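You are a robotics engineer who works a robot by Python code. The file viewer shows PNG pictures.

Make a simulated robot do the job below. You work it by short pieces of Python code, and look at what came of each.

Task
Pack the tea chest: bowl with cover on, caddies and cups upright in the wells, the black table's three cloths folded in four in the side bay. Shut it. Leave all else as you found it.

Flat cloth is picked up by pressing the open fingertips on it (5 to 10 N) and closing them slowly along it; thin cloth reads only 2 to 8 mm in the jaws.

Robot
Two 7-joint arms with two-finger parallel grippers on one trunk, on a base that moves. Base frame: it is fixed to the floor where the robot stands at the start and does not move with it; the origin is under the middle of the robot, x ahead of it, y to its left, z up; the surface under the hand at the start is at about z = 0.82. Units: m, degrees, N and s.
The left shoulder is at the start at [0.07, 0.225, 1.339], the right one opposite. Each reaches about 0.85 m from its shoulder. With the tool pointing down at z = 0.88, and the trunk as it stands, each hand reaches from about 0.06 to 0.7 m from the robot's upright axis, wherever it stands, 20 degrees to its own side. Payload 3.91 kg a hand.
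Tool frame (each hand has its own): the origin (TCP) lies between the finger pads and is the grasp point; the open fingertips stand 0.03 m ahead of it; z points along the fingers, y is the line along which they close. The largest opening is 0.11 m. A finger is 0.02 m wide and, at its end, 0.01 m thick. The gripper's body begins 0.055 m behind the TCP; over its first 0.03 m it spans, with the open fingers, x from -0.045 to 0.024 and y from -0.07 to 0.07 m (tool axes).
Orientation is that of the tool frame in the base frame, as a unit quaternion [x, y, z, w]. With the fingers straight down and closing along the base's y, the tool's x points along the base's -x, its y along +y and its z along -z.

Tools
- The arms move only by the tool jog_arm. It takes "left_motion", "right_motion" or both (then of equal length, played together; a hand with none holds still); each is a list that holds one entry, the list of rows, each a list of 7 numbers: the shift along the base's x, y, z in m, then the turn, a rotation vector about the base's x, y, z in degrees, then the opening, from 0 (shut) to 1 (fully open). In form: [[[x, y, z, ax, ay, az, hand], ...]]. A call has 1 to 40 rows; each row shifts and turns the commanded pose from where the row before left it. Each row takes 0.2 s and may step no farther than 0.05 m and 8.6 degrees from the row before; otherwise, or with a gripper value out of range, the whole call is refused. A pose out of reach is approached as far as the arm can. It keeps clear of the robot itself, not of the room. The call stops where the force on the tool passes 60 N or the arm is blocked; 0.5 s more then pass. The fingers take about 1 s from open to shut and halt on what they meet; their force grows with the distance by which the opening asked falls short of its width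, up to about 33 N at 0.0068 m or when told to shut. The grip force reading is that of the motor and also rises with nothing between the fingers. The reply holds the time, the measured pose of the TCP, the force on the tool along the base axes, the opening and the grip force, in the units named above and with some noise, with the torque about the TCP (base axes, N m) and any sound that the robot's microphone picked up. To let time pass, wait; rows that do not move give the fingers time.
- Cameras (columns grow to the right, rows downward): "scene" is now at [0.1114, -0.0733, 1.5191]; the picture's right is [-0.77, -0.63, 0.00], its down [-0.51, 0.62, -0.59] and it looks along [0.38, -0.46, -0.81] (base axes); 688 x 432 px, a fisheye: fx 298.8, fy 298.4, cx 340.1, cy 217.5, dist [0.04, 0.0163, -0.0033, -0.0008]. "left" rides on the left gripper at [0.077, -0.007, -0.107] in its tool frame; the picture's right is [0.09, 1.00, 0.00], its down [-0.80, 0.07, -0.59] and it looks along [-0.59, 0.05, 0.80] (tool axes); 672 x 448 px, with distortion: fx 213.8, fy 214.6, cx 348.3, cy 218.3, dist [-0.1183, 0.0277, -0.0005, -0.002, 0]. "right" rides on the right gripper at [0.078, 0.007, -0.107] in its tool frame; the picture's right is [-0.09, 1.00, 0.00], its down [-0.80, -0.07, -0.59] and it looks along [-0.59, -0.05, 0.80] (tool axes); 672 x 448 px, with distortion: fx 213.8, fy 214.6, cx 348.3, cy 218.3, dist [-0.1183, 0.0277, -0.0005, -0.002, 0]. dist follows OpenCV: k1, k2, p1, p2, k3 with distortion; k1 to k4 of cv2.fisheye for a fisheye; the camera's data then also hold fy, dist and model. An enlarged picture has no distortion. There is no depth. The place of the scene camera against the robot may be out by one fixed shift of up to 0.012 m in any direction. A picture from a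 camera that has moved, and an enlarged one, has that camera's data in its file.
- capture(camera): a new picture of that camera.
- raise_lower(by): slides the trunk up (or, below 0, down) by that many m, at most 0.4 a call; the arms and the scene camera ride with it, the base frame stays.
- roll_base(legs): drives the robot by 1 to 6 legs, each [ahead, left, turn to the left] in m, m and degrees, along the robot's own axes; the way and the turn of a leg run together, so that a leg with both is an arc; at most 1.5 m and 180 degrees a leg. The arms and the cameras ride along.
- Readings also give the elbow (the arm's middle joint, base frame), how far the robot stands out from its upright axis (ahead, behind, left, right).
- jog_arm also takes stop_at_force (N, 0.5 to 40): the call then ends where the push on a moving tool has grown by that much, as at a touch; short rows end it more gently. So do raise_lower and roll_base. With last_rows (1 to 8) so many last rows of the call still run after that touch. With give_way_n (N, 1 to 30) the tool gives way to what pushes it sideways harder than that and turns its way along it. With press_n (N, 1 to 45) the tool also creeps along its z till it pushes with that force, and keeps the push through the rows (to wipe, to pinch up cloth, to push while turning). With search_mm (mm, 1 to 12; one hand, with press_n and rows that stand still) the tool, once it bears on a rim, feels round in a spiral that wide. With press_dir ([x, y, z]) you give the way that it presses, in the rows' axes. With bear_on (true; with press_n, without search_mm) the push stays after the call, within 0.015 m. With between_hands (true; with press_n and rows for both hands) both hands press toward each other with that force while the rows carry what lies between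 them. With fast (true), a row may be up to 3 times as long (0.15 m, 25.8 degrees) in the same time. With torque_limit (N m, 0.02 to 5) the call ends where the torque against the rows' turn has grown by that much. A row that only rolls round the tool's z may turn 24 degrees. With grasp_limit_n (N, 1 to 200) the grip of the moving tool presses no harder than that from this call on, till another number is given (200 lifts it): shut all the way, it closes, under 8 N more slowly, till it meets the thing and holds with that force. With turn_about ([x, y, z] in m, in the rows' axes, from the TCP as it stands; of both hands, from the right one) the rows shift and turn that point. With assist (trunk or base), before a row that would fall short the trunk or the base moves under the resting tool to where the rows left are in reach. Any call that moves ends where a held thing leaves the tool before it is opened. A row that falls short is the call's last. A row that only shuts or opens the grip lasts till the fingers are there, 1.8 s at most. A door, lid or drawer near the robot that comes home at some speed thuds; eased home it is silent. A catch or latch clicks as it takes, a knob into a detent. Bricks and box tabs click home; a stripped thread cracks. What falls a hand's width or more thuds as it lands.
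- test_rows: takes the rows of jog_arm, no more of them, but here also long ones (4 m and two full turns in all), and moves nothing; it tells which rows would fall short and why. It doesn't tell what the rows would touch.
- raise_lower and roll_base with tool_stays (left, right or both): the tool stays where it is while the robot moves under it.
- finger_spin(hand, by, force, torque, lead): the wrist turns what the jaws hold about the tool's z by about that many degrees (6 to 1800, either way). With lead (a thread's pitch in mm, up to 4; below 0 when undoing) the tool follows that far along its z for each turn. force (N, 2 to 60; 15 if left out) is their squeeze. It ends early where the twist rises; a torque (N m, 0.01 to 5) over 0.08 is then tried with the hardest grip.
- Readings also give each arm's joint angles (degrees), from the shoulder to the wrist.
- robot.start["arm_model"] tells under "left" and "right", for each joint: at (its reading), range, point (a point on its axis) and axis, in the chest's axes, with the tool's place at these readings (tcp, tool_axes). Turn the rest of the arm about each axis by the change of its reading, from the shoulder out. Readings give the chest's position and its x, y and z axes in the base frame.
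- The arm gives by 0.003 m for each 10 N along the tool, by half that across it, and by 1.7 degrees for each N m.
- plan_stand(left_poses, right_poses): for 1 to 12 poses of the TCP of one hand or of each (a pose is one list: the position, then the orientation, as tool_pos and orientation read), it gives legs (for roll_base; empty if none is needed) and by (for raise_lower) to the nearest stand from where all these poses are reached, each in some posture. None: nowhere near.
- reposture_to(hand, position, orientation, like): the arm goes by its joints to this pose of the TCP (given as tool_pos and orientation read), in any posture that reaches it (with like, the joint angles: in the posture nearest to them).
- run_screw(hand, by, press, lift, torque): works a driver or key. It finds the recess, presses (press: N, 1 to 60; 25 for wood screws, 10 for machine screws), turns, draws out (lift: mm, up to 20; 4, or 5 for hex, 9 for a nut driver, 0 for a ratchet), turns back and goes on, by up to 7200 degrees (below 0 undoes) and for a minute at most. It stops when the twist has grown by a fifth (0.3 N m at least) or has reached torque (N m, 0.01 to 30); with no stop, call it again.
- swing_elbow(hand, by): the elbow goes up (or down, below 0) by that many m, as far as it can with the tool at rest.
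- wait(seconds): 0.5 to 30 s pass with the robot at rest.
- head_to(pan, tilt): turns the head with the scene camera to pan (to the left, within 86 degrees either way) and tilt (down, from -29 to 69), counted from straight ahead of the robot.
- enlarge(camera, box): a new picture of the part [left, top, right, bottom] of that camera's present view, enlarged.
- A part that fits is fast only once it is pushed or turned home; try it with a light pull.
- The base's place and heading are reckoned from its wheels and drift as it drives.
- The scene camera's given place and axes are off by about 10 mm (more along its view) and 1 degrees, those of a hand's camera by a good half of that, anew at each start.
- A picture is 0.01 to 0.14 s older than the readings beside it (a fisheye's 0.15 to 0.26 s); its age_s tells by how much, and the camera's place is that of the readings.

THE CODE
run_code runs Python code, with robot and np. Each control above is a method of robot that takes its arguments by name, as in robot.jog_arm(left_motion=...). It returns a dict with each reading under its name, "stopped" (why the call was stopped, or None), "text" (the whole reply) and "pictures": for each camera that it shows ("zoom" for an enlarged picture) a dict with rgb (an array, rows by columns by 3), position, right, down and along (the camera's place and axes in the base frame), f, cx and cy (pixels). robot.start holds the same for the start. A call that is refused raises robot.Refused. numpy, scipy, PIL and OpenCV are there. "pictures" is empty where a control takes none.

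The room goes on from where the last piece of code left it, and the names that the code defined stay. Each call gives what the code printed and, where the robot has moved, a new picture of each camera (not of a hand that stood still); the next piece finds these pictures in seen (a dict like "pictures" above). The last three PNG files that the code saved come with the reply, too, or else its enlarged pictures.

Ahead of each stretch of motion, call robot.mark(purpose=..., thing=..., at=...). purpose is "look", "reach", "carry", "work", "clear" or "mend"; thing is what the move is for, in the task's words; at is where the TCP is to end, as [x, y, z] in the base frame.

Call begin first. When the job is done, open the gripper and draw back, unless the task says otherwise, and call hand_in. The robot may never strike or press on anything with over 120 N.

Request:
begin()

```text
The code runs in /workdir/runs/start0.
clock: 0.0
left_tool_pos: [0.4433, -0.0172, 0.9584]
left_orientation: [0.0, 1.0, 0.001, 0.0]
left_force: [0.0, 0.0, 0.0]
left_ft_torque: [0.0, 0.0, 0.0]
left_width: 0.11
left_finger_force: 0.0
left_joint angles: [13.4, -6.0, -35.5, 94.3, 9.3, -108.7, 27.0]
left_elbow: [0.155, 0.182, 1.054]
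right_tool_pos: [0.3544, -0.5204, 1.0225]
right_orientation: [0.0, 1.0, 0.001, -0.001]
right_force: [0.0, 0.0, 0.0]
right_ft_torque: [0.0, 0.0, 0.0]
right_width: 0.11
right_finger_force: 0.0
right_joint angles: [0.6, 104.0, -23.2, 102.1, -65.1, 9.0, 101.2]
right_elbow: [0.088, -0.518, 1.404]
trunk travel left (down, up): [-0.834, 0.106]
robot x, y, heading: [-0.0, -0.0037, 0.2]
stands out: [0.49, 0.26, 0.28, 0.59]
chest position: [0.0039, -0.0033, 1.3386]
chest axes: [[1.0, 0.0, -0.0029], [0.0, 1.0, 0.0025], [0.0029, -0.0025, 1.0]]
head pan, tilt: [-50.6, 53.4]
at 0 s; pictures: scene, right, left
```

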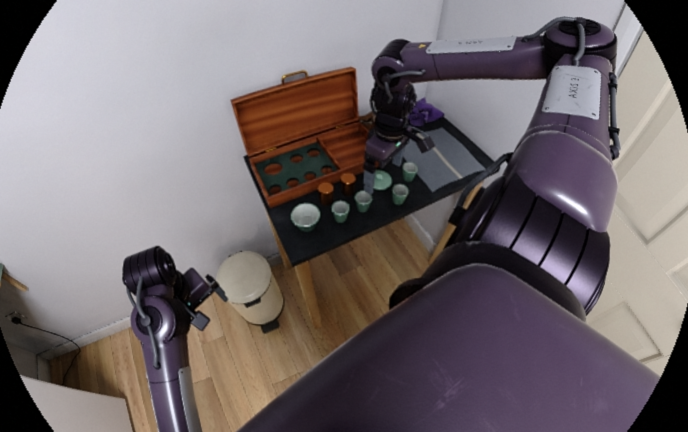

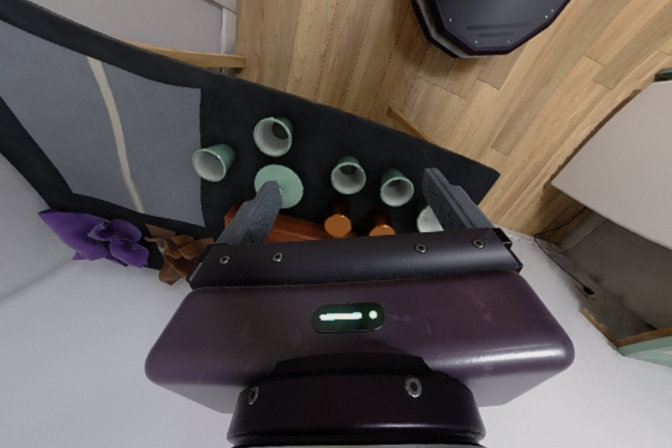

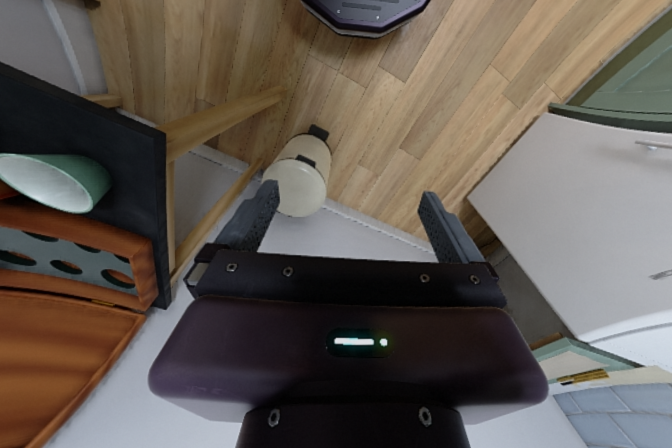

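```python
import json, os
print(robot.start.keys())
for k,v in robot.start['pictures'].items():
    print(k,{kk:(vv if kk!='rgb' else vv.shape) for kk,vv in v.items()})
print(robot.start['arm_model'])
print(robot.start['text'])
z1=robot.enlarge(camera='scene',box=[220,50,400,240])
z2=robot.enlarge(camera='scene',box=[340,70,520,230])
print(z1['text'])
print({kk:(vv if kk!='rgb' else vv.shape) for kk,vv in z1['pictures']['zoom'].items()})
print(os.listdir('.'))
```

```text
dict_keys(['stopped', 'text', 'clock', 'left_tool_pos', 'left_orientation', 'left_force', 'left_ft_torque', 'left_width', 'left_finger_force', 'left_joint angles', 'left_elbow', 'right_tool_pos', 'right_orientation', 'right_force', 'right_ft_torque', 'right_width', 'right_finger_force', 'right_joint angles', 'right_elbow', 'trunk travel left (down, up)', 'robot x, y, heading', 'stands out', 'chest position', 'chest axes', 'head pan, tilt', 'pictures', 'arm_model'])
scene {'position': array([ 0.1114, -0.0733,  1.5191]), 'right': array([-7.730e-01, -6.344e-01,  7.000e-04]), 'down': array([-0.5111,  0.6221, -0.5931]), 'along': array([ 0.3759, -0.4588, -0.8051]), 'f': 298.8, 'cx': 340.1, 'cy': 217.5, 'fy': 298.4, 'dist': array([ 0.04  ,  0.0163, -0.0033, -0.0008]), 'model': 'fisheye', 'age_s': 0.185, 'rgb': (432, 688, 3)}
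right {'position': array([ 0.2762, -0.5132,  1.1291]), 'right': array([8.750e-02, 9.962e-01, 8.000e-04]), 'down': array([ 0.8023, -0.0708,  0.5926]), 'along': array([ 0.5904, -0.0512, -0.8054]), 'f': 213.8, 'cx': 348.3, 'cy': 218.3, 'fy': 214.6, 'dist': array([-0.1183,  0.0277, -0.0005, -0.002 ,  0.    ]), 'model': 'radial', 'age_s': 0.029, 'rgb': (448, 672, 3)}
left {'position': array([ 0.3652, -0.0252,  1.0659]), 'right': array([-0.0892,  0.996 ,  0.0012]), 'down': array([0.8013, 0.0711, 0.5939]), 'along': array([ 0.5914,  0.054 , -0.8045]), 'f': 213.8, 'cx': 348.3, 'cy': 218.3, 'fy': 214.6, 'dist': array([-0.1183,  0.0277, -0.0005, -0.002 ,  0.    ]), 'model': 'radial', 'age_s': 0.041, 'rgb': (448, 672, 3)}
{'left': {'at': [13.42, -5.97, -35.46, 94.29, 9.33, -108.73, 26.97], 'range': [[-66.0, 170.0], [-23.0, 147.0], [-147.0, 147.0], [2.0, 144.0], [-84.0, 84.0], [-115.0, 115.0], [-172.0, 172.0]], 'point': [[0.0661, 0.1583, 0.0], [0.0661, 0.2283, -0.0002], [0.0871, 0.2188, -0.0872], [0.1517, 0.1849, -0.2851], [0.3735, 0.0204, -0.212], [0.4367, -0.0117, -0.1875], [0.437, -0.012, -0.2425]], 'axis': [[0.0, -1.0, 0.0025], [0.972, 0.0006, 0.2349], [-0.2336, 0.1064, 0.9665], [-0.5839, -0.8102, -0.0519], [-0.291, 0.1491, 0.945], [-0.4533, -0.8913, 0.0011], [-0.005, 0.0037, 1.0]], 'slides': [False, False, False, False, False, False, False], 'tcp': [0.4377, -0.0125, -0.3775], 'tool_axes': [[-1.0, -0.0003, -0.005], [-0.0002, 1.0, -0.0037], [0.005, -0.0037, -1.0]]}, 'right': {'at': [0.65, 104.02, -23.23, 102.11, -65.13, 9.05, 101.2], 'range': [[-66.0, 170.0], [-23.0, 147.0], [-147.0, 147.0], [2.0, 144.0], [-84.0, 84.0], [-115.0, 115.0], [-172.0, 172.0]], 'point': [[0.0661, -0.1517, 0.0008], [0.0661, -0.2217, 0.0009], [0.0658, -0.3089, 0.023], [0.0835, -0.5145, 0.067], [0.3451, -0.5027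, -0.0473], [0.3477, -0.5146, -0.1214], [0.3479, -0.5148, -0.1763]], 'axis': [[0.0, -1.0, 0.0025], [-0.9999, 0.0, -0.0142], [-0.0035, -0.9696, 0.2447], [0.3816, 0.2249, 0.8965], [0.1906, -0.9683, 0.1617], [0.9811, 0.1936, 0.0029], [0.0037, -0.0039, -1.0]], 'slides': [False, False, False, False, False, False, False], 'tcp': [0.3484, -0.5153, -0.3113], 'tool_axes': [[-1.0, 0.0007, -0.0037], [0.0007, 1.0, -0.0039], [0.0037, -0.0039, -1.0]]}}
clock: 0.0
left_tool_pos: [0.4433, -0.0172, 0.9584]
left_orientation: [0.0, 1.0, 0.001, 0.0]
left_force: [0.0, 0.0, 0.0]
left_ft_torque: [0.0, 0.0, 0.0]
left_width: 0.11
left_finger_force: 0.0
left_joint angles: [13.4, -6.0, -35.5, 94.3, 9.3, -108.7, 27.0]
left_elbow: [0.155, 0.182, 1.054]
right_tool_pos: [0.3544, -0.5204, 1.0225]
right_orientation: [0.0, 1.0, 0.001, -0.001]
right_force: [0.0, 0.0, 0.0]
right_ft_torque: [0.0, 0.0, 0.0]
right_width: 0.11
right_finger_force: 0.0
right_joint angles: [0.6, 104.0, -23.2, 102.1, -65.1, 9.0, 101.2]
right_elbow: [0.088, -0.518, 1.404]
trunk travel left (down, up): [-0.834, 0.106]
robot x, y, heading: [-0.0, -0.0037, 0.2]
stands out: [0.49, 0.26, 0.28, 0.59]
chest position: [0.0039, -0.0033, 1.3386]
chest axes: [[1.0, 0.0, -0.0029], [0.0, 1.0, 0.0025], [0.0029, -0.0025, 1.0]]
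head pan, tilt: [-50.6, 53.4]
3.15 times; it has an f, cx and cy of its own
{'position': array([ 0.1114, -0.0733,  1.5191]), 'right': array([-7.730e-01, -6.344e-01,  7.000e-04]), 'down': array([-0.5111,  0.6221, -0.5931]), 'along': array([ 0.3759, -0.4588, -0.8051]), 'f': 941.3, 'cx': 458.2, 'cy': 613.4, 'age_s': 0.185, 'rgb': (688, 688, 3)}
['now.json', '.link', '.new', '.mark', '.shown', 'printed.txt', 'pics']
at 0 s; pictures: 002_zoom.png, 003_zoom.png
```

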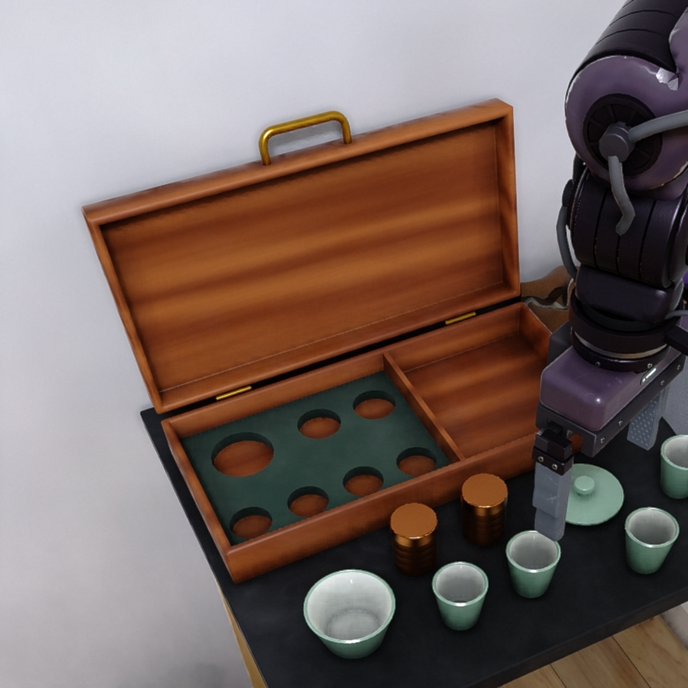

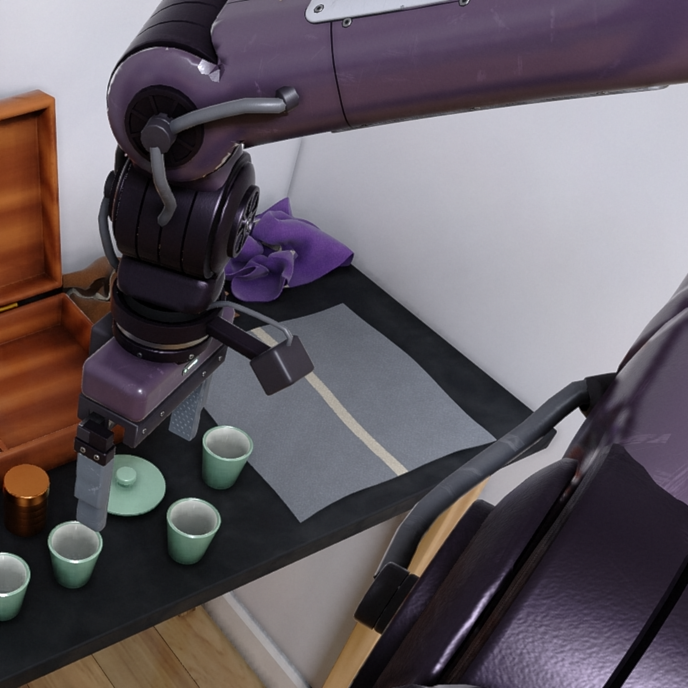

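```python
import cv2
from scipy.spatial.transform import Rotation as Rot
from PIL import Image
np.set_printoptions(precision=4,suppress=True,linewidth=150)
def ray(p,uv):
    uv=np.array(uv,float).reshape(-1,1,2)
    K=np.array([[p['f'],0,p['cx']],[0,p.get('fy',p['f']),p['cy']],[0,0,1.]])
    m=p.get('model')
    if m=='fisheye': n=cv2.fisheye.undistortPoints(uv,K,np.array(p['dist'],float))
    elif m=='radial': n=cv2.undistortPointsIter(uv,K,np.array(p['dist'],float),None,None,(3,200,1e-10))
    else: n=(uv-[p['cx'],p['cy']])/p['f']
    n=n.reshape(-1,2)
    d=n[:,:1]*p['right']+n[:,1:]*p['down']+p['along']
    return d/np.linalg.norm(d,axis=1,keepdims=True)
def onz(p,uv,z):
    d=ray(p,uv); o=np.array(p['position'])
    t=(np.array(z)-o[2])/d[:,2]
    return o+d*t[:,None]
def proj(p,X):
    X=np.array(X,float).reshape(-1,3)-p['position']
    c=np.stack([X@p['right'],X@p['down'],X@p['along']],1)
    K=np.array([[p['f'],0,p['cx']],[0,p.get('fy',p['f']),p['cy']],[0,0,1.]])
    m=p.get('model')
    if m=='fisheye':
        r=np.hypot(c[:,0],c[:,1])+1e-12; th=np.arctan2(r,c[:,2]); k=p['dist']
        td=th*(1+k[0]*th**2+k[1]*th**4+k[2]*th**6+k[3]*th**8)
        return np.stack([K[0,0]*td*c[:,0]/r+K[0,2],K[1,1]*td*c[:,1]/r+K[1,2]],1)
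    x=c[:,0]/c[:,2]; y=c[:,1]/c[:,2]
    if m=='radial':
        k1,k2,p1,p2,k3=p['dist']; r2=x*x+y*y; s=1+k1*r2+k2*r2**2+k3*r2**3
        x,y=x*s+2*p1*x*y+p2*(r2+2*x*x), y*s+p1*(r2+2*y*y)+2*p2*x*y
    return np.stack([K[0,0]*x+K[0,2],K[1,1]*y+K[1,2]],1)
def tri(*obs):
    A=np.zeros((3,3));b=np.zeros(3);L=[]
    for p,uv in obs:
        d=ray(p,uv)[0];o=np.array(p['position']);M=np.eye(3)-np.outer(d,d);A+=M;b+=M@o;L.append((M,o))
    X=np.linalg.solve(A,b)
    return X,[round(float(np.linalg.norm(M@(X-o))),4) for M,o in L]
S0=robot.start['pictures']['scene'];R0=robot.start['pictures']['right'];L0=robot.start['pictures']['left']
Z1=z1['pictures']['zoom'];Z2=z2['pictures']['zoom']
Z3=robot.enlarge(camera='right',box=[0,20,270,290])['pictures']['zoom']
Z4=robot.enlarge(camera='right',box=[180,90,460,260])['pictures']['zoom']
Z5=robot.enlarge(camera='left',box=[0,100,220,380])['pictures']['zoom']
```

```text
at 0 s; pictures: 004_zoom.png, 005_zoom.png, 006_zoom.png
```

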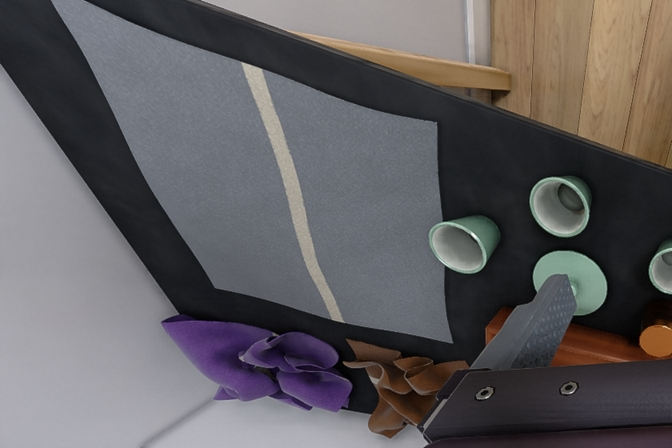

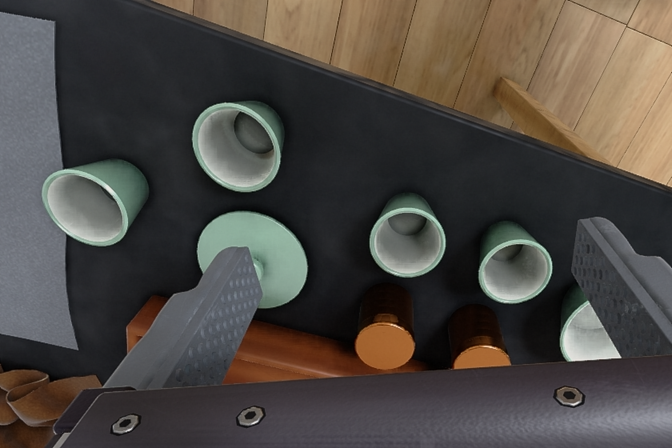

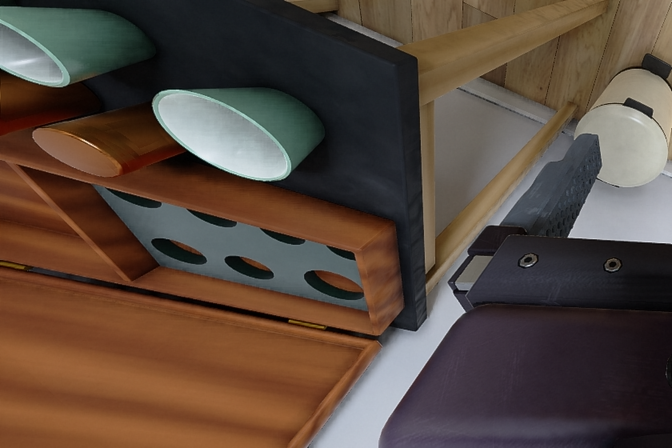

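```python
print('cloth corner FL',tri((Z2,(301,521)),(Z3,(437,122))))
print('cloth corner BR',tri((Z2,(343,304)),(Z3,(215,288))))
print('cloth corner FR',tri((Z2,(495,440)),(Z3,(52,0))))
print('stripe front',tri((Z2,(401,473)),(Z3,(252,66))))
print('cup4 rim',tri((Z2,(228,443)),(Z4,(85,208))))
print('cup3 rim',tri((Z2,(193,518)),(Z4,(236,147))))
print('cup2 rim',tri((Z1,(533,550)),(Z4,(407,243))))
print('cup1 rim',tri((Z1,(460,582)),(Z4,(515,271))))
print('caddyA top',tri((Z1,(413,520)),(Z5,(78,151))))
print('caddyB top',tri((Z1,(484,491)),(Z4,(385,347))))
print('bowl rim',tri((Z1,(349,606)),(Z5,(222,134))))
print('table FL',tri((S0,(292,262)),(Z5,(416,57)),(R0,(499,173))))
print('table BL',tri((Z1,(141,411)),(Z5,(416,330))))
print('chest FL top',tri((Z1,(225,549)),(Z5,(398,221))))
print('chest BL top',tri((Z1,(161,420)),(Z5,(375,335))))
for n,p,uv in [('tFL',S0,(292,262)),('tBL',Z1,(141,411)),('tBR',Z2,(353,265)),('tFR',Z2,(556,432)),('tFL_R',R0,(499,173)),('tFL_L',Z5,(416,57)),('tBL_L',Z5,(416,330))]:
    print(n,onz(p,[uv],0.82))
```

```text
cloth corner FL (array([ 0.2679, -0.6848,  0.8683]), [0.0094, 0.0094])
cloth corner BR (array([ 0.4763, -1.3429,  0.6385]), [0.0027, 0.0027])
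cloth corner FR (array([ 0.1708, -1.0099,  0.7773]), [0.0105, 0.0105])
stripe front (array([ 0.2256, -0.8391,  0.8256]), [0.0122, 0.0122])
cup4 rim (array([ 0.325 , -0.6258,  0.9787]), [0.0015, 0.0015])
cup3 rim (array([ 0.3257, -0.5939,  0.9138]), [0.0014, 0.0014])
cup2 rim (array([ 0.3935, -0.5232,  0.893 ]), [0.0031, 0.0031])
cup1 rim (array([ 0.4235, -0.4608,  0.8835]), [0.0043, 0.0043])
caddyA top (array([ 0.528 , -0.5123,  0.8511]), [0.0013, 0.0013])
caddyB top (array([ 0.4646, -0.5447,  0.8979]), [0.0056, 0.0056])
bowl rim (array([ 0.5103, -0.4045,  0.8396]), [0.0002, 0.0002])
table FL (array([ 0.4471, -0.2676,  0.7998]), [0.0153, 0.0114, 0.0071])
table BL (array([ 0.9313, -0.4858,  0.7785]), [0.0039, 0.0039])
chest FL top (array([ 0.6975, -0.4159,  0.7582]), [0.0108, 0.0108])
chest BL top (array([ 0.8377, -0.4584,  0.8368]), [0.0021, 0.0021])
tFL [[ 0.4432 -0.2773  0.82  ]]
tBL [[ 0.8811 -0.464   0.82  ]]
tBR [[ 0.4309 -1.1634  0.82  ]]
tFR [[ 0.1236 -1.0252  0.82  ]]
tFL_R [[ 0.4328 -0.2768  0.82  ]]
tFL_L [[ 0.4403 -0.2355  0.82  ]]
tBL_L [[ 0.8547 -0.4197  0.82  ]]
at 0 s; pictures: none, as the robot has not moved
```

```python
print('right wall floor',onz(Z3,[(491,5),(491,60),(490,100)],0))
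print('right wall floor R0',onz(R0,[(236,2),(235,50)],0))
print('right wall floor S0',onz(S0,[(408,215),(432,240),(600,385),(640,365)],0))
print('back wall floor',onz(S0,[(60,357),(130,326),(212,292)],0), onz(L0,[(330,205),(415,243)],0))
print('bin',onz(S0,[(245,275)],0.3),onz(L0,[(295,185)],0.3))
print('cloth Z2',onz(Z2,[(301,521),(495,440),(343,304)],0.82))
print('cloth Z3',onz(Z3,[(437,122),(52,0),(215,288),(452,343)],0.82))
print('chest top',onz(Z1,[(225,549),(161,420),(523,302)],0.87))
print('chest bottom',onz(Z1,[(235,584)],0.82))
print('legs',onz(S0,[(316,325)],0),onz(R0,[(390,108),(243,62)],0),onz(L0,[(283,95)],0))
Z6=robot.enlarge(camera='scene',box=[440,0,688,432])['pictures']['zoom']
Z7=robot.enlarge(camera='scene',box=[0,200,340,432])['pictures']['zoom']
```

```text
right wall floor [[ 0.0466 -0.9571  0.    ]
 [ 0.1489 -1.0027  0.    ]
 [ 0.2338 -1.0435  0.    ]]
right wall floor R0 [[-0.0101 -0.9392  0.    ]
 [ 0.1448 -1.0011  0.    ]]
right wall floor S0 [[ 0.4948 -1.2327  0.    ]
 [ 0.2743 -1.1649  0.    ]
 [-1.0928 -0.9617  0.    ]
 [-1.3873 -1.2471  0.    ]]
back wall floor [[ 1.4767  0.985   0.    ]
 [ 1.267   0.4436  0.    ]
 [ 1.0488 -0.0707  0.    ]] [[ 1.0611 -0.0704  0.    ]
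 [ 1.318   0.523   0.    ]]
bin [[ 0.8099 -0.2361  0.3   ]] [[ 0.7819 -0.2022  0.3   ]]
cloth Z2 [[ 0.2727 -0.7391  0.82  ]
 [ 0.1693 -0.9719  0.82  ]
 [ 0.4034 -1.0828  0.82  ]]
cloth Z3 [[ 0.2748 -0.7079  0.82  ]
 [ 0.1846 -0.9341  0.82  ]
 [ 0.4004 -1.0346  0.82  ]
 [ 0.4984 -0.8124  0.82  ]]
chest top [[ 0.6227 -0.3655  0.87  ]
 [ 0.7999 -0.4402  0.87  ]
 [ 0.6357 -0.8284  0.87  ]]
chest bottom [[ 0.6225 -0.3646  0.82  ]]
legs [[ 0.4795 -0.3277  0.    ]] [[ 0.4581 -0.3231  0.    ]
 [ 0.1943 -0.9802  0.    ]] [[ 0.4907 -0.3067  0.    ]]
at 0 s; pictures: 007_zoom.png, 008_zoom.png
```

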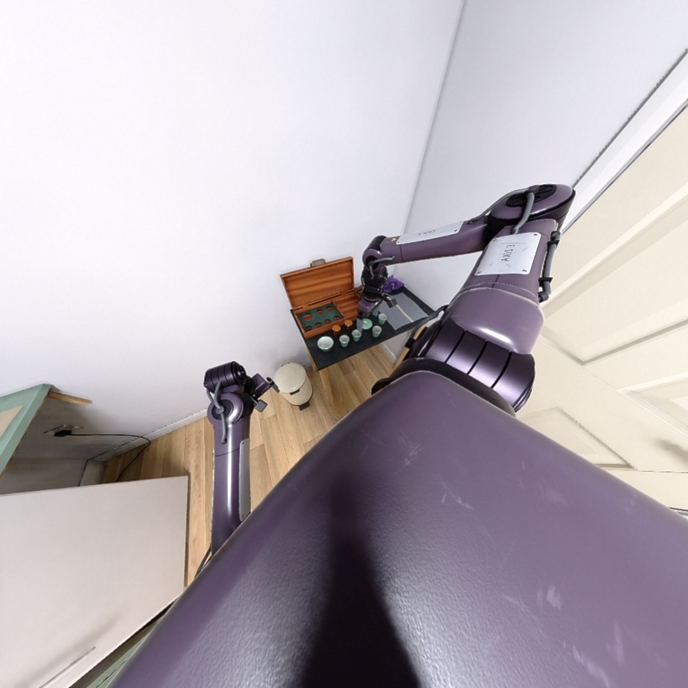

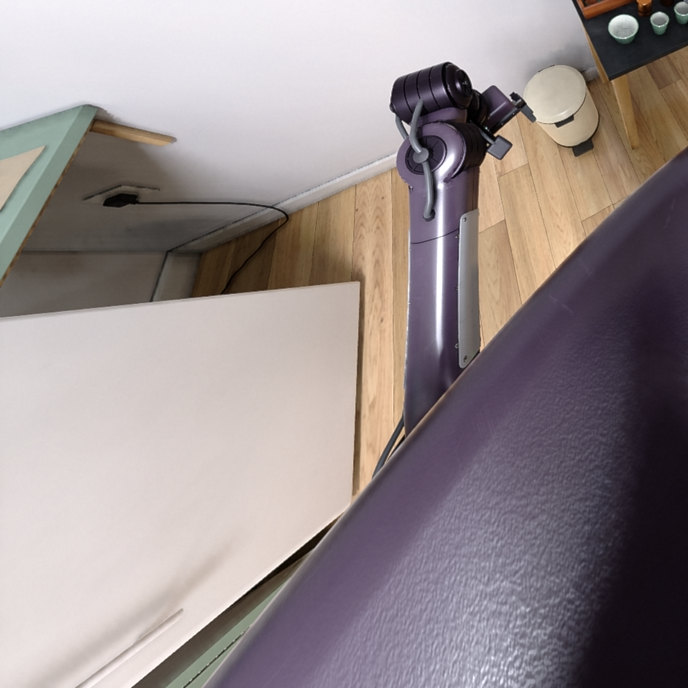

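```python
from scipy.optimize import least_squares
AM=robot.start['arm_model']
def fk(h,q):
    m=AM[h];R=np.eye(3);t=np.zeros(3);P=[]
    for i in range(7):
        a=np.array(m['axis'][i]);a=a/np.linalg.norm(a);p=np.array(m['point'][i])
        P.append(R@p+t)
        Ri=Rot.from_rotvec(a*np.radians(q[i]-m['at'][i])).as_matrix()
        t=R@(p-Ri@p)+t;R=R@Ri
    return R@np.array(m['tcp'])+t, R@np.array(m['tool_axes']).T, np.array(P)
def down(yaw,pitch=0,roll=0):
    # tool down, yaw about base z (0: closing along base y, camera toward -x); pitch>0: fingers lean forward (+x of the yawed frame)
    return Rot.from_euler('z',yaw,degrees=True)*Rot.from_euler('y',-pitch,degrees=True)*Rot.from_euler('x',roll,degrees=True)*Rot.from_quat([0,1,0,0])
def ik(h,pos,R,q0,ey=None,w=0.002):
    lo,hi=np.array(AM[h]['range']).T
    Rm=R.as_matrix() if hasattr(R,'as_matrix') else R
    def f(q):
        p,Rq,P=fk(h,q)
        r=[*(p-pos)*10,*Rot.from_matrix(Rq@Rm.T).as_rotvec()*2,*(np.radians(q-q0)*w)]
        if ey is not None: r.append((P[3][1]-ey)*0.5)
        return r
    q0=np.array(q0,float)
    s=least_squares(f,np.clip(q0,lo+1.1,hi-1.1),bounds=(lo+1,hi-1))
    p,Rq,P=fk(h,s.x)
    return s.x,np.linalg.norm(p-pos),P
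for pos in [(0.25,-0.25,1.02),(0.28,-0.25,1.0),(0.3,-0.2,1.0),(0.45,-0.3,0.95)]:
  for ey in [-0.25,-0.3,-0.35]:
    q,e,P=ik('right',np.array(pos)-[0,0,1.3386],down(0),[0,10,0,90,0,-90,0],ey)
    print(pos,ey,q.round(0),round(e,4),P[3])
for h in ['left','right']:
    print(fk(h,np.zeros(7)))
```

```text
(0.25, -0.25, 1.02) -0.25 [ -31.   16.   -4.  143.   32. -114.  -17.] 0.0242 [-0.0654 -0.306  -0.2561]
(0.25, -0.25, 1.02) -0.3 [ -31.   21.   -7.  143.   39. -114.  -19.] 0.0241 [-0.0598 -0.329  -0.2502]
(0.25, -0.25, 1.02) -0.35 [ -30.   25.   -9.  143.   44. -114.  -20.] 0.0242 [-0.0545 -0.3452 -0.2453]
(0.28, -0.25, 1.0) -0.25 [ -28.    5.    2.  141.   14. -114.  -12.] 0.0 [-0.0572 -0.25   -0.2719]
(0.28, -0.25, 1.0) -0.3 [ -28.   13.   -3.  141.   25. -114.  -15.] 0.0003 [-0.0533 -0.2873 -0.2671]
(0.28, -0.25, 1.0) -0.35 [ -28.   17.   -5.  141.   31. -114.  -16.] 0.0009 [-0.0498 -0.3073 -0.263 ]
(0.3, -0.2, 1.0) -0.25 [ -24.    4.   -6.  138.    4. -114.    4.] 0.0012 [-0.0354 -0.2425 -0.2813]
(0.3, -0.2, 1.0) -0.3 [ -23.   10.  -10.  138.   12. -114.    2.] 0.0014 [-0.0308 -0.2689 -0.2798]
(0.3, -0.2, 1.0) -0.35 [ -22.   14.  -12.  138.   19. -114.   -1.] 0.0018 [-0.0257 -0.2891 -0.2774]
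(0.45, -0.3, 0.95) -0.25 [   4.    5.    6.  104.   14. -109.  -20.] 0.0 [ 0.108  -0.2499 -0.2955]
(0.45, -0.3, 0.95) -0.3 [   6.   15.   -7.  101.   46. -113.  -39.] 0.0 [ 0.1192 -0.2998 -0.2846]
(0.45, -0.3, 0.95) -0.35 [   8.   18.  -10.  100.   54. -114.  -43.] 0.0001 [ 0.1245 -0.3119 -0.2799]
(array([ 0.0685,  0.2262, -0.8501]), array([[-1.    ,  0.0001,  0.0026],
       [ 0.    ,  1.    , -0.0025],
       [-0.0026, -0.0025, -1.    ]]), array([[ 0.0661,  0.1583,  0.    ],
       [ 0.0661,  0.2283, -0.0002],
       [ 0.0663,  0.2282, -0.0902],
       [ 0.0869,  0.2276, -0.3001],
       [ 0.0677,  0.2269, -0.5851],
       [ 0.0679,  0.2267, -0.6601],
       [ 0.0681,  0.2265, -0.7151]]))
(array([ 0.0686, -0.2239, -0.8491]), array([[-1.    ,  0.0003,  0.0029],
       [ 0.0003,  1.    , -0.0025],
       [-0.0029, -0.0025, -1.    ]]), array([[ 0.0661, -0.1517,  0.0008],
       [ 0.0661, -0.2217,  0.0009],
       [ 0.0664, -0.222 , -0.0891],
       [ 0.0869, -0.2225, -0.2991],
       [ 0.0678, -0.2233, -0.5841],
       [ 0.068 , -0.2235, -0.6592],
       [ 0.0682, -0.2236, -0.7141]]))
at 0 s; pictures: none, as the robot has not moved
```

```python
print('fridge',onz(Z7,[(359,283),(352,505)],0.0), onz(L0,[(467,198),(548,113)],0))
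LOG=[]
def st(r,hs=('left','right')):
    global last
    last=r
    s='t=%.1f stopped=%s'%(r['clock'],r['stopped'])
    for h in hs:
        s+='\n %s pos %s F %s w %.4f gf %.1f elbow %s q %s'%(h,np.array(r[h+'_tool_pos']),np.array(r[h+'_force']),r[h+'_width'],r[h+'_finger_force'],np.array(r[h+'_elbow']),np.round(r[h+'_joint angles']))
    extra=[l for l in r['text'].split('\n') if not any(l.startswith(k) for k in ['clock','left_','right_','trunk travel','robot x','stands out','chest','head pan'])]
    print(s,'|',extra)
q,e,P=ik('right',np.array((0.30,-0.25,0.995))-[0,0,1.3386],down(0),[0,10,0,90,0,-90,0],-0.26)
print(q,e,P[3])
robot.mark(purpose='clear',thing='right arm, away from the wall',at=[0.30,-0.25,0.995])
r=robot.reposture_to(hand='right',position=[0.30,-0.25,0.995],orientation=list(down(0).as_quat()),like=list(q))
st(r);print(r['text'])
```

```text
fridge [[0.9408 0.7174 0.    ]
 [0.4249 0.9296 0.    ]] [[0.9351 0.7457 0.    ]
 [0.4147 0.9824 0.    ]]
[ -24.1051    5.3831    1.1351  137.5201   13.5941 -114.      -11.2971] 0.00036553140085218976 [-0.0369 -0.251  -0.2801]
Traceback (most recent call last):
  File "code6", line 15, in <module>
    r=robot.reposture_to(hand='right',position=[0.30,-0.25,0.995],orientation=list(down(0).as_quat()),like=list(q))
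Refused: it found no way there; nothing moved
at 0 s; pictures: scene
```

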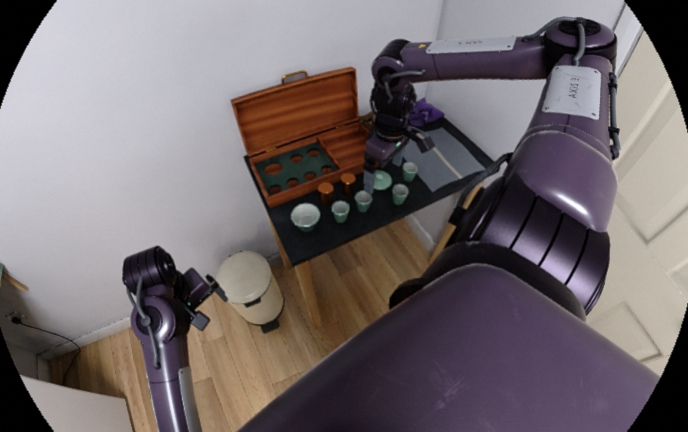

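```python
def allik(h,pos,R,n=60,seed=0):
    rng=np.random.default_rng(seed);lo,hi=np.array(AM[h]['range']).T;out=[]
    for i in range(n):
        q0=rng.uniform(lo,hi)
        q,e,P=ik(h,np.array(pos),R,q0,w=0.0005)
        p,Rq,_=fk(h,q)
        if e<0.002 and Rot.from_matrix(Rq@R.as_matrix().T).magnitude()<0.02: out.append((q,P[3]))
    out.sort(key=lambda a:a[1][2])
    return out
for pos in [(0.354,-0.52,1.02),(0.40,-0.25,0.98)]:
    print(pos)
    o=allik('right',np.array(pos)-[0,0,1.3386],down(0),50)
    for q,E in o[::2]: print(q.round(0),E.round(3))
```

```text
(0.354, -0.52, 1.02)
[ 118.   93. -127.   96.  -81.   -2.   94.] [ 0.072 -0.522 -0.009]
[ 114.   93. -123.   96.  -81.   -2.   94.] [ 0.072 -0.522 -0.008]
[  96.   92. -106.   97.  -80.   -1.   94.] [ 0.073 -0.522 -0.003]
[ 82.  92. -93.  97. -79.  -1.  94.] [ 0.073 -0.522 -0.   ]
[ 44.  93. -56.  97. -77.   1.  95.] [ 0.075 -0.522  0.008]
[ 97.   1. 107.  98.  72.   4. 171.] [ 0.364 -0.247  0.031]
[ 97.   1. 107.  98.  72.   4. 171.] [ 0.364 -0.247  0.031]
[ -5. 102. -18.  99. -66.   9. 100.] [ 0.089 -0.516  0.058]
[-11. 108. -17. 101. -59.  13. 103.] [ 0.101 -0.508  0.084]
[-18. 117. -20. 102. -47.  18. 109.] [ 0.124 -0.491  0.122]
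[-28. 133. -26. 105. -25.  24. 121.] [ 0.172 -0.448  0.168]
[-36. 144. -33. 105.  -5.  26. 131.] [ 0.218 -0.405  0.185]
[142.  33. 146. 105.  -1.  26. 133.] [ 0.228 -0.396  0.185]
[142.  33. 146. 105.  -1.  26. 133.] [ 0.228 -0.396  0.185]
(0.4, -0.25, 0.98)
[  -4.   -0.    5.  119.    0. -114.   -5.] [ 0.064 -0.222 -0.3  ]
[ 68.  60. -83. 111. -83. -14. 140.] [ 0.223 -0.471 -0.057]
[ 68.  60. -83. 111. -83. -14. 140.] [ 0.223 -0.471 -0.057]
[ 71.  60. -86. 112. -82. -13. 140.] [ 0.225 -0.471 -0.052]
[  86.   59. -105.  113.  -74.   -8.  143.] [ 0.236 -0.469 -0.014]
[  90.   59. -109.  113.  -72.   -7.  143.] [ 0.238 -0.468 -0.005]
[ 110.   52. -135.  115.  -59.   -0.  148.] [ 0.257 -0.448  0.055]
[ 117.   45. -146.  116.  -50.    3.  152.] [ 0.268 -0.428  0.087]
[-61. 137.  31. 116. -48.   4. 153.] [ 0.271 -0.42   0.097]
[-56. 144.  22. 117. -39.   7. 157.] [ 0.28  -0.393  0.125]
at 0 s; pictures: none, as the robot has not moved
```

```python
def pose(h,r=None):
    r=r or last
    return np.array(r[h+'_tool_pos']),Rot.from_quat(r[h+'_orientation'])
last=robot.start
CMD={h:list(pose(h))+[1.0] for h in ('left','right')}
def seg(p0,R0_,g0,p1,R1,g1,step=0.045,astep=8.0,n=None):
    dp=np.array(p1,float)-p0; rv=(R1*R0_.inv()).as_rotvec(degrees=True)
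    if n is None: n=max(1,int(np.ceil(max(np.linalg.norm(dp)/step,np.linalg.norm(rv)/astep)-1e-9)))
    return [[*map(float,dp/n),*map(float,rv/n),float(np.clip(g0+(g1-g0)*(i+1)/n,0,1))] for i in range(n)]
def plan(h,wps):
    p,R,g=CMD[h];rows=[]
    for w in wps:
        p1=np.array(w.get('p',p),float);R1=w.get('R',R);g1=w.get('g',g)
        rows+=seg(p,R,(g1 if w.get('gnow') else g),p1,R1,g1,w.get('step',0.045),w.get('astep',8.0),w.get('n'))
        p,R,g=p1,R1,g1
    return rows,[p,R,g]
def go(left=None,right=None,test=False,quiet=False,**kw):
    a={};end={}
    for h,w in (('left',left),('right',right)):
        if w is not None: a[h],end[h]=plan(h,w)
    n=max(len(v) for v in a.values())
    for h in a: a[h]+=[[0,0,0,0,0,0,a[h][-1][6]]]*(n-len(a[h]))
    args={h+'_motion':[a[h]] for h in a}
    if test:
        r=robot.test_rows(**args);print(n,'rows:',r['text']);return r
    r=robot.jog_arm(**args,**kw)
    for h in a:
        p,R=pose(h,r)
        if r['stopped'] or 'press_n' in kw or 'give_way_n' in kw or np.linalg.norm(p-end[h][0])>0.012: CMD[h]=[p,R,end[h][2]]
        else: CMD[h]=end[h]
    if not quiet: st(r,tuple(a))
    else: globals()['last']=r
    return r
def sync(r,hs=('left','right')):
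    for h in hs: CMD[h][0],CMD[h][1]=pose(h,r)
robot.mark(purpose='reach',thing='bowl',at=[0.40,0.25,0.96])
r=go(left=[dict(p=(0.40,0.25,0.96),R=down(0))])
robot.mark(purpose='clear',thing='right arm, away from the wall',at=[0.36,-0.25,1.0])
for pos,pit in [((0.36,-0.25,1.0),20),((0.40,-0.25,1.0),30),((0.42,-0.25,1.03),45)]:
    q,e,P=ik('right',np.array(pos)-[0,0,1.3386],down(0,pit),[0,10,0,90,0,-90,0],-0.27)
    print(q,e,P[3])
    try:
        r=robot.reposture_to(hand='right',position=list(pos),orientation=list(down(0,pit).as_quat()),like=list(q))
        st(r);sync(r,['right']);print(r['text']);break
    except robot.Refused as ex: print(ex)
```

```text
t=1.9 stopped=None
 left pos [0.4344 0.0331 0.9592] F [-1.6 -1.4 -1.1] w 0.1100 gf 0.0 elbow [0.123 0.19  1.045] q [   7.   -5.  -26.  102.   -5. -110.   30.] | ["left hand out of reach, approached as far as the arm can: row 2 (row 2: the arm would meet the robot's body; short by 0.028 m and 0.0 degrees)", "left joints allow a turn about the tool's z of: [0.0, -170.0]"]
[-22.7909   9.5233  -6.4742 136.6705  39.8086 -94.2007 -28.4726] 5.123982937829377e-07 [-0.0296 -0.2699 -0.28  ]
t=6.5 stopped=None
 left pos [0.4343 0.0334 0.9592] F [-2.3 -0.9  0. ] w 0.1100 gf 0.0 elbow [0.125 0.189 1.045] q [   7.   -5.  -26.  102.   -5. -110.   31.]
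 right pos [ 0.3599 -0.2501  0.9996] F [0.5 0.5 0.1] w 0.1100 gf 0.1 elbow [-0.033 -0.273  1.06 ] q [-24.  10.  -6. 138.  37. -94. -26.] | []
clock: 6.5
left_tool_pos: [0.4343, 0.0334, 0.9592]
left_orientation: [0.0, 1.0, 0.001, -0.001]
left_force: [-2.3, -0.9, 0.0]
left_ft_torque: [0.14, -0.34, 0.01]
left_width: 0.11
left_finger_force: 0.0
left_joint angles: [7.1, -5.2, -25.8, 101.6, -4.6, -110.2, 30.6]
left_elbow: [0.125, 0.189, 1.045]
right_tool_pos: [0.3599, -0.2501, 0.9996]
right_orientation: [0.0, 0.985, 0.001, 0.171]
right_force: [0.5, 0.5, 0.1]
right_ft_torque: [-0.09, -0.02, -0.02]
right_width: 0.11
right_finger_force: 0.1
right_joint angles: [-24.2, 9.6, -6.4, 138.1, 37.0, -94.0, -25.7]
right_elbow: [-0.033, -0.273, 1.06]
trunk travel left (down, up): [-0.834, 0.106]
robot x, y, heading: [-0.0, -0.0037, 0.2]
stands out: [0.48, 0.26, 0.28, 0.33]
chest position: [0.003, -0.0011, 1.3383]
chest axes: [[1.0, 0.0, -0.0023], [0.0, 1.0, 0.0008], [0.0023, -0.0008, 1.0]]
head pan, tilt: [-50.6, 53.4]
at 6 s; pictures: scene, right, left
```

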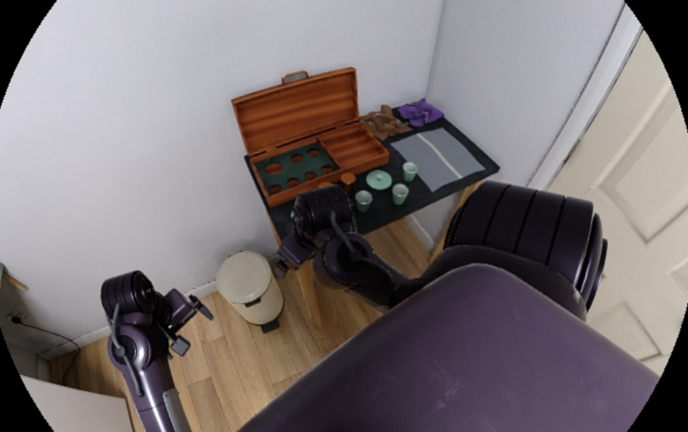

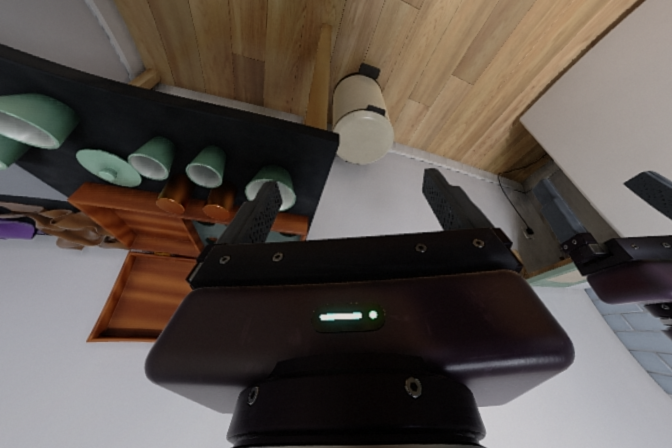

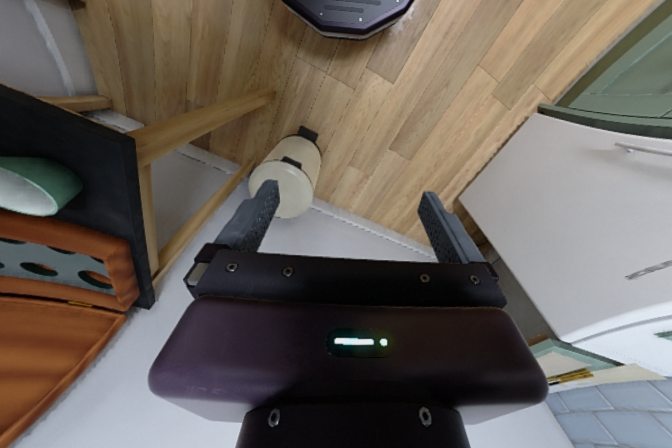

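```python
S1=seen['scene'];R1=seen['right'];L1=seen['left']
Z8=robot.enlarge(camera='scene',box=[350,85,510,205])['pictures']['zoom']
Z9=robot.enlarge(camera='scene',box=[352,85,452,150])['pictures']['zoom']
Z10=robot.enlarge(camera='right',box=[0,30,350,350])['pictures']['zoom']
```

```text
at 6 s; pictures: 014_zoom.png, 015_zoom.png, 016_zoom.png
```

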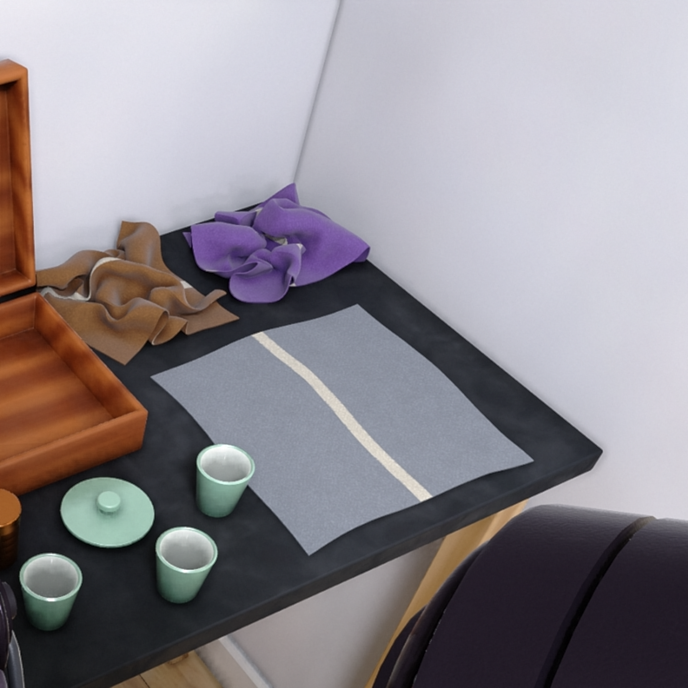

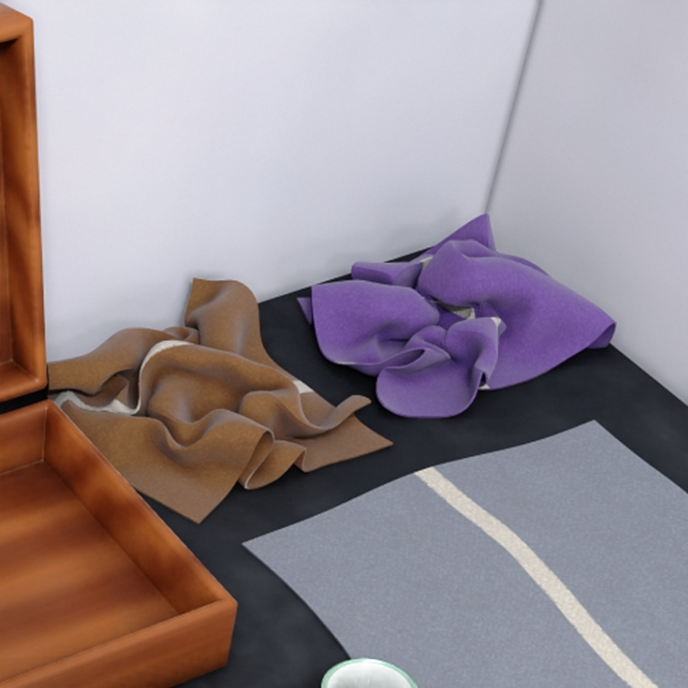

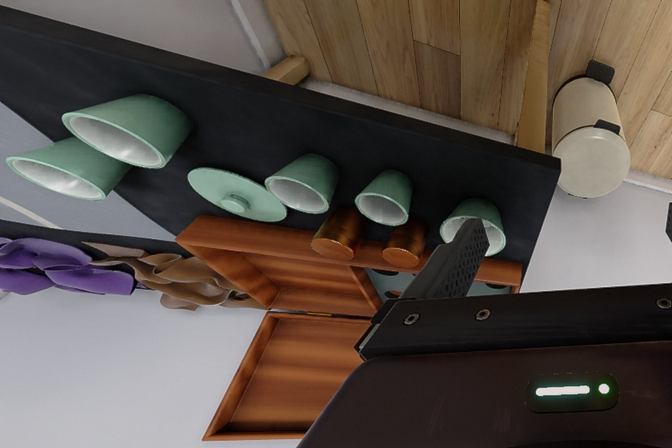

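```python
# observations: name -> list of (camera kind, picture, uv)
OBS={
'tFL':[('scene',S0,(292.5,262.5)),('right',R0,(499.5,173)),('left',Z5,(416,57)),('right',Z10,(560,160)),('left',L1,(135,139))],
'cup1':[('scene',Z1,(460,582)),('right',Z4,(515,271)),('right',Z10,(382,209))],
'cup2':[('scene',Z1,(533,550)),('scene',Z8,(51,577)),('right',Z4,(407,243)),('right',Z10,(297,195))],
'cup3':[('scene',Z8,(186,549)),('right',Z4,(236,147)),('right',Z10,(113,139))],
'cup4':[('scene',Z8,(225,464)),('right',Z4,(85,208)),('right',Z10,(55,178))],
'cadA':[('scene',Z1,(413,520)),('left',Z5,(78,151)),('right',Z10,(402,258))],
'cadB':[('scene',Z1,(484,491)),('right',Z4,(385,347)),('right',Z10,(332,249))],
'cover':[('scene',Z8,(107,512)),('right',Z4,(252,260)),('right',Z10,(237,194))],
'bowl':[('scene',Z1,(349,606)),('left',Z5,(222,134))],
'chFR':[('scene',Z8,(148,412)),('right',Z10,(177,239)),('right',Z4,(127,327))],
'chBR':[('scene',Z8,(38,291)),('right',Z10,(270,309))],
'lidTR':[('scene',Z8,(27,66)),('right',Z10,(202,440))],
'chFL':[('scene',Z1,(225,549)),('left',Z5,(362,249))],
'chBL':[('scene',Z1,(161,420)),('left',Z5,(375,335))],
'tBL':[('scene',Z1,(141,411)),('left',Z5,(416,330))],
'gFL':[('scene',Z8,(309,555)),('right',Z3,(437,122))],
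'gBR':[('scene',Z8,(358,305)),('right',Z3,(215,288))],
'gBL':[('scene',Z8,(150,377)),('right',Z3,(452,343)),('right',Z10,(175,243))],
'gsF':[('scene',Z8,(425,498)),('right',Z3,(252,66))],
'gsB':[('scene',Z8,(257,335)),('right',Z3,(337,320))],
}
CAL={k:np.zeros(6) for k in ('scene','left','right')}
def cal(kind,p,c=None):
    c=CAL[kind] if c is None else c
    A=np.stack([p['right'],p['down'],p['along']],1)
    U,_,Vt=np.linalg.svd(A);A=U@Vt
    q=dict(p);q['position']=np.array(p['position'])+A@c[:3]
    B=A@Rot.from_rotvec(c[3:]).as_matrix()
    q['right'],q['down'],q['along']=B.T
    return q
def bundle(OBS,extra=None,show=True):
    names=list(OBS);X0=np.array([tri(*[(cal(k,p),uv) for k,p,uv in OBS[n]])[0] for n in names])
    ks=['scene','left','right'];sig={'scene':[.007,.007,.01,.015,.015,.015],'left':[.004,.004,.006,.008,.008,.008],'right':[.004,.004,.006,.008,.008,.008]}
    def f(x):
        C={k:x[6*i:6*i+6] for i,k in enumerate(ks)};X=x[18:].reshape(-1,3);r=[]
        for k in ks: r+=list(C[k]/sig[k])
        for n,Xi in zip(names,X):
            for k,p,uv in OBS[n]:
                pc=cal(k,p,C[k]);d=ray(pc,uv)[0];v=Xi-pc['position'];v/=np.linalg.norm(v)
                r+=list(np.cross(d,v)/(0.0015 if k=='scene' else 0.003))
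        if extra: r+=extra(dict(zip(names,X)))
        return np.array(r)
    s=least_squares(f,np.r_[np.concatenate([CAL[k] for k in ks]),X0.ravel()],loss='soft_l1')
    C={k:s.x[6*i:6*i+6] for i,k in enumerate(ks)};X=dict(zip(names,s.x[18:].reshape(-1,3)))
    if show:
        for k in ks: print(k,C[k][:3],np.degrees(C[k][3:]))
        for n in names: print(n,X[n],tri(*[(cal(k,p,C[k]),uv) for k,p,uv in OBS[n]])[1])
    return C,X
def ex(X):
    z=[X[n][2] for n in ['tFL','tBL','gFL','gBR','gBL','gsF','gsB']]
    zc=[X[n][2] for n in ['cup1','cup2','cup3','cup4']];zk=[X[n][2] for n in ['chFR','chBR','chFL','chBL']]
    return list((z-np.mean(z))/0.001)+list((zc-np.mean(zc))/0.001)+list((zk-np.mean(zk))/0.001)
C,X=bundle(OBS,ex)
```

```text
scene [-0.0072  0.009   0.0056] [-0.5546 -0.3852  0.4567]
left [-0.0055 -0.0007 -0.0048] [ 0.2592  0.3828 -0.0698]
right [0.0019 0.0013 0.0024] [ 0.0927 -0.2491  0.4709]
tFL [ 0.4458 -0.2613  0.7985] [0.0039, 0.0027, 0.0013, 0.0041, 0.0019]
cup1 [ 0.4375 -0.4545  0.8559] [0.0003, 0.0009, 0.0006]
cup2 [ 0.4095 -0.5235  0.8558] [0.0002, 0.0011, 0.0003, 0.0008]
cup3 [ 0.3417 -0.6133  0.8557] [0.0003, 0.0002, 0.0002]
cup4 [ 0.3675 -0.7152  0.8558] [0.0003, 0.0002, 0.0001]
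cadA [ 0.5115 -0.4759  0.8675] [0.0018, 0.0031, 0.0014]
cadB [ 0.4837 -0.5465  0.8656] [0.0007, 0.0004, 0.0004]
cover [ 0.4315 -0.6417  0.8153] [0.0013, 0.0002, 0.0011]
bowl [ 0.4928 -0.3709  0.8632] [0.0011, 0.0011]
chFR [ 0.4571 -0.7317  0.8528] [0.0018, 0.0014, 0.0005]
chBR [ 0.6389 -0.8103  0.8531] [0.0022, 0.0022]
lidTR [ 0.6811 -0.8378  1.0469] [0.0, 0.0]
chFL [ 0.6281 -0.3521  0.8532] [0.001, 0.001]
chBL [ 0.8053 -0.4276  0.8532] [0.0016, 0.0016]
tBL [ 0.8916 -0.4524  0.7993] [0.0003, 0.0003]
gFL [ 0.2749 -0.7188  0.7994] [0.0011, 0.0011]
gBR [ 0.4043 -1.0634  0.7993] [0.0007, 0.0007]
gBL [ 0.5105 -0.831   0.7996] [0.0028, 0.0006, 0.0024]
gsF [ 0.2259 -0.8454  0.7994] [0.0006, 0.0006]
gsB [ 0.4614 -0.9545  0.7993] [0.0005, 0.0005]
at 6 s; pictures: none, as the robot has not moved
```

```python
CAL.update(C)
TH=-23.0
def uv_(P,th=None):
    th=np.radians(TH if th is None else th);P=np.array(P,float).reshape(-1,3)
    return np.stack([P[:,0]*np.cos(th)+P[:,1]*np.sin(th),-P[:,0]*np.sin(th)+P[:,1]*np.cos(th),P[:,2]],1)
def xy(u,v,z,th=None):
    th=np.radians(TH if th is None else th)
    return np.array([u*np.cos(th)-v*np.sin(th),u*np.sin(th)+v*np.cos(th),z])
for n in X: print(n,uv_(X[n])[0])
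z8=cal('scene',Z8)
print('table FR, BR', uv_(onz(z8,[(603,451),(368,260),(165,234),(290,197)],0.799)))
print('wall floor',uv_(onz(z8,[(217,645),(255,688)],0)),uv_(onz(cal('right',Z3),[(491,5),(490,100)],0)),uv_(onz(cal('right',Z10),[(262,0),(287,55)],0)))
# wall corner line (vertical): direction from the camera
d=ray(z8,[(297,185),(340,5)]);print(uv_(d),uv_(z8['position']))
print('back wall',uv_(onz(cal('left',L0),[(330,205),(415,243)],0)))
print('door frame', uv_(ray(cal('scene',S1),[(535,185),(625,10),(552,187),(640,32)])))
print('cloths',uv_(onz(z8,[(533,461),(125,364),(238,318),(120,221),(294,184),(369,248)],0.80)))
```

```text
tFL [ 0.5125 -0.0663  0.7985]
cup1 [ 0.5803 -0.2474  0.8559]
cup2 [ 0.5815 -0.3219  0.8558]
cup3 [ 0.5542 -0.4311  0.8557]
cup4 [ 0.6178 -0.5148  0.8558]
cadA [ 0.6568 -0.2383  0.8675]
cadB [ 0.6588 -0.314   0.8656]
cover [ 0.6479 -0.4221  0.8153]
bowl [ 0.5986 -0.1488  0.8632]
chFR [ 0.7067 -0.495   0.8528]
chBR [ 0.9047 -0.4962  0.8531]
lidTR [ 0.9543 -0.5051  1.0469]
chFL [ 0.7157 -0.0787  0.8532]
chBL [ 0.9083 -0.079   0.8532]
tBL [ 0.9975 -0.0681  0.7993]
gFL [ 0.5339 -0.5542  0.7994]
gBR [ 0.7877 -0.8209  0.7993]
gBL [ 0.7946 -0.5654  0.7996]
gsF [ 0.5382 -0.6899  0.7994]
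gsB [ 0.7976 -0.6984  0.7993]
table FR, BR [[ 0.5082 -0.8775  0.799 ]
 [ 0.8437 -0.8817  0.799 ]
 [ 0.99   -0.7146  0.799 ]
 [ 0.9821 -0.883   0.799 ]]
wall floor [[ 0.9043 -0.9     0.    ]
 [ 0.8011 -0.9036  0.    ]] [[ 0.4119 -0.8583  0.    ]
 [ 0.6176 -0.8664  0.    ]] [[ 0.7799 -0.8567  0.    ]
 [ 0.9141 -0.857   0.    ]]
[[ 0.6062 -0.6222 -0.4953]
 [ 0.647  -0.6606 -0.3808]] [[ 0.1291 -0.0138  1.509 ]]
back wall [[0.9961 0.3486 0.    ]
 [0.9983 0.9962 0.    ]]
door frame [[ 0.2098 -0.7779 -0.5923]
 [ 0.2733 -0.9601 -0.0592]
 [ 0.168  -0.8036 -0.571 ]
 [ 0.2155 -0.9721 -0.0921]]
cloths [[ 0.5286 -0.8097  0.8   ]
 [ 0.8224 -0.5535  0.8   ]
 [ 0.8282 -0.6962  0.8   ]
 [ 1.0342 -0.683   0.8   ]
 [ 1.0003 -0.9026  0.8   ]
 [ 0.8594 -0.896   0.8   ]]
at 6 s; pictures: none, as the robot has not moved
```

```python
for ey in [0.22,0.26,0.3,0.34]:
    q,e,P=ik('left',np.array(last['left_tool_pos'])-last['chest position'],down(0),last['left_joint angles'],ey)
    print(q.round(0),e,P[3]+last['chest position'])
r=go(left=[dict(p=(0.38,0.30,0.95),R=down(0))],test=True)
r=go(left=[dict(p=(0.48,0.15,0.96),R=down(0)),dict(p=(0.45,0.30,0.96)),dict(p=(0.38,0.30,0.95))],test=True)
```

```text
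[  12.    1.  -36.  100.   22. -111.   15.] 3.3253134624352635e-07 [0.1472 0.2187 1.0479]
[  19.    6.  -47.   97.   48. -114.   -1.] 3.3238525828212816e-05 [0.1803 0.2417 1.0592]
[  19.    6.  -47.   97.   48. -114.   -1.] 0.00011051400460630022 [0.1805 0.242  1.0593]
[  19.    6.  -47.   97.   48. -114.   -1.] 0.00018759279682148343 [0.1807 0.2423 1.0594]
7 rows: left hand would fall short: row 1, 2, 3, 4, 5, 6, 7 (row 1: the arm would meet the robot's body; short by 0.01 m and 0.0 degrees; another posture of the arm reaches the last pose; with assist the robot looks for a place from which the rows are in reach)
9 rows: left hand would fall short: row 1, 2, 3, 4, 5, 6, 7 (row 1: the arm would meet the robot's body; short by 0.021 m and 0.0 degrees; another posture of the arm reaches the last pose; with assist the robot looks for a place from which the rows are in reach)
at 6 s; pictures: scene
```

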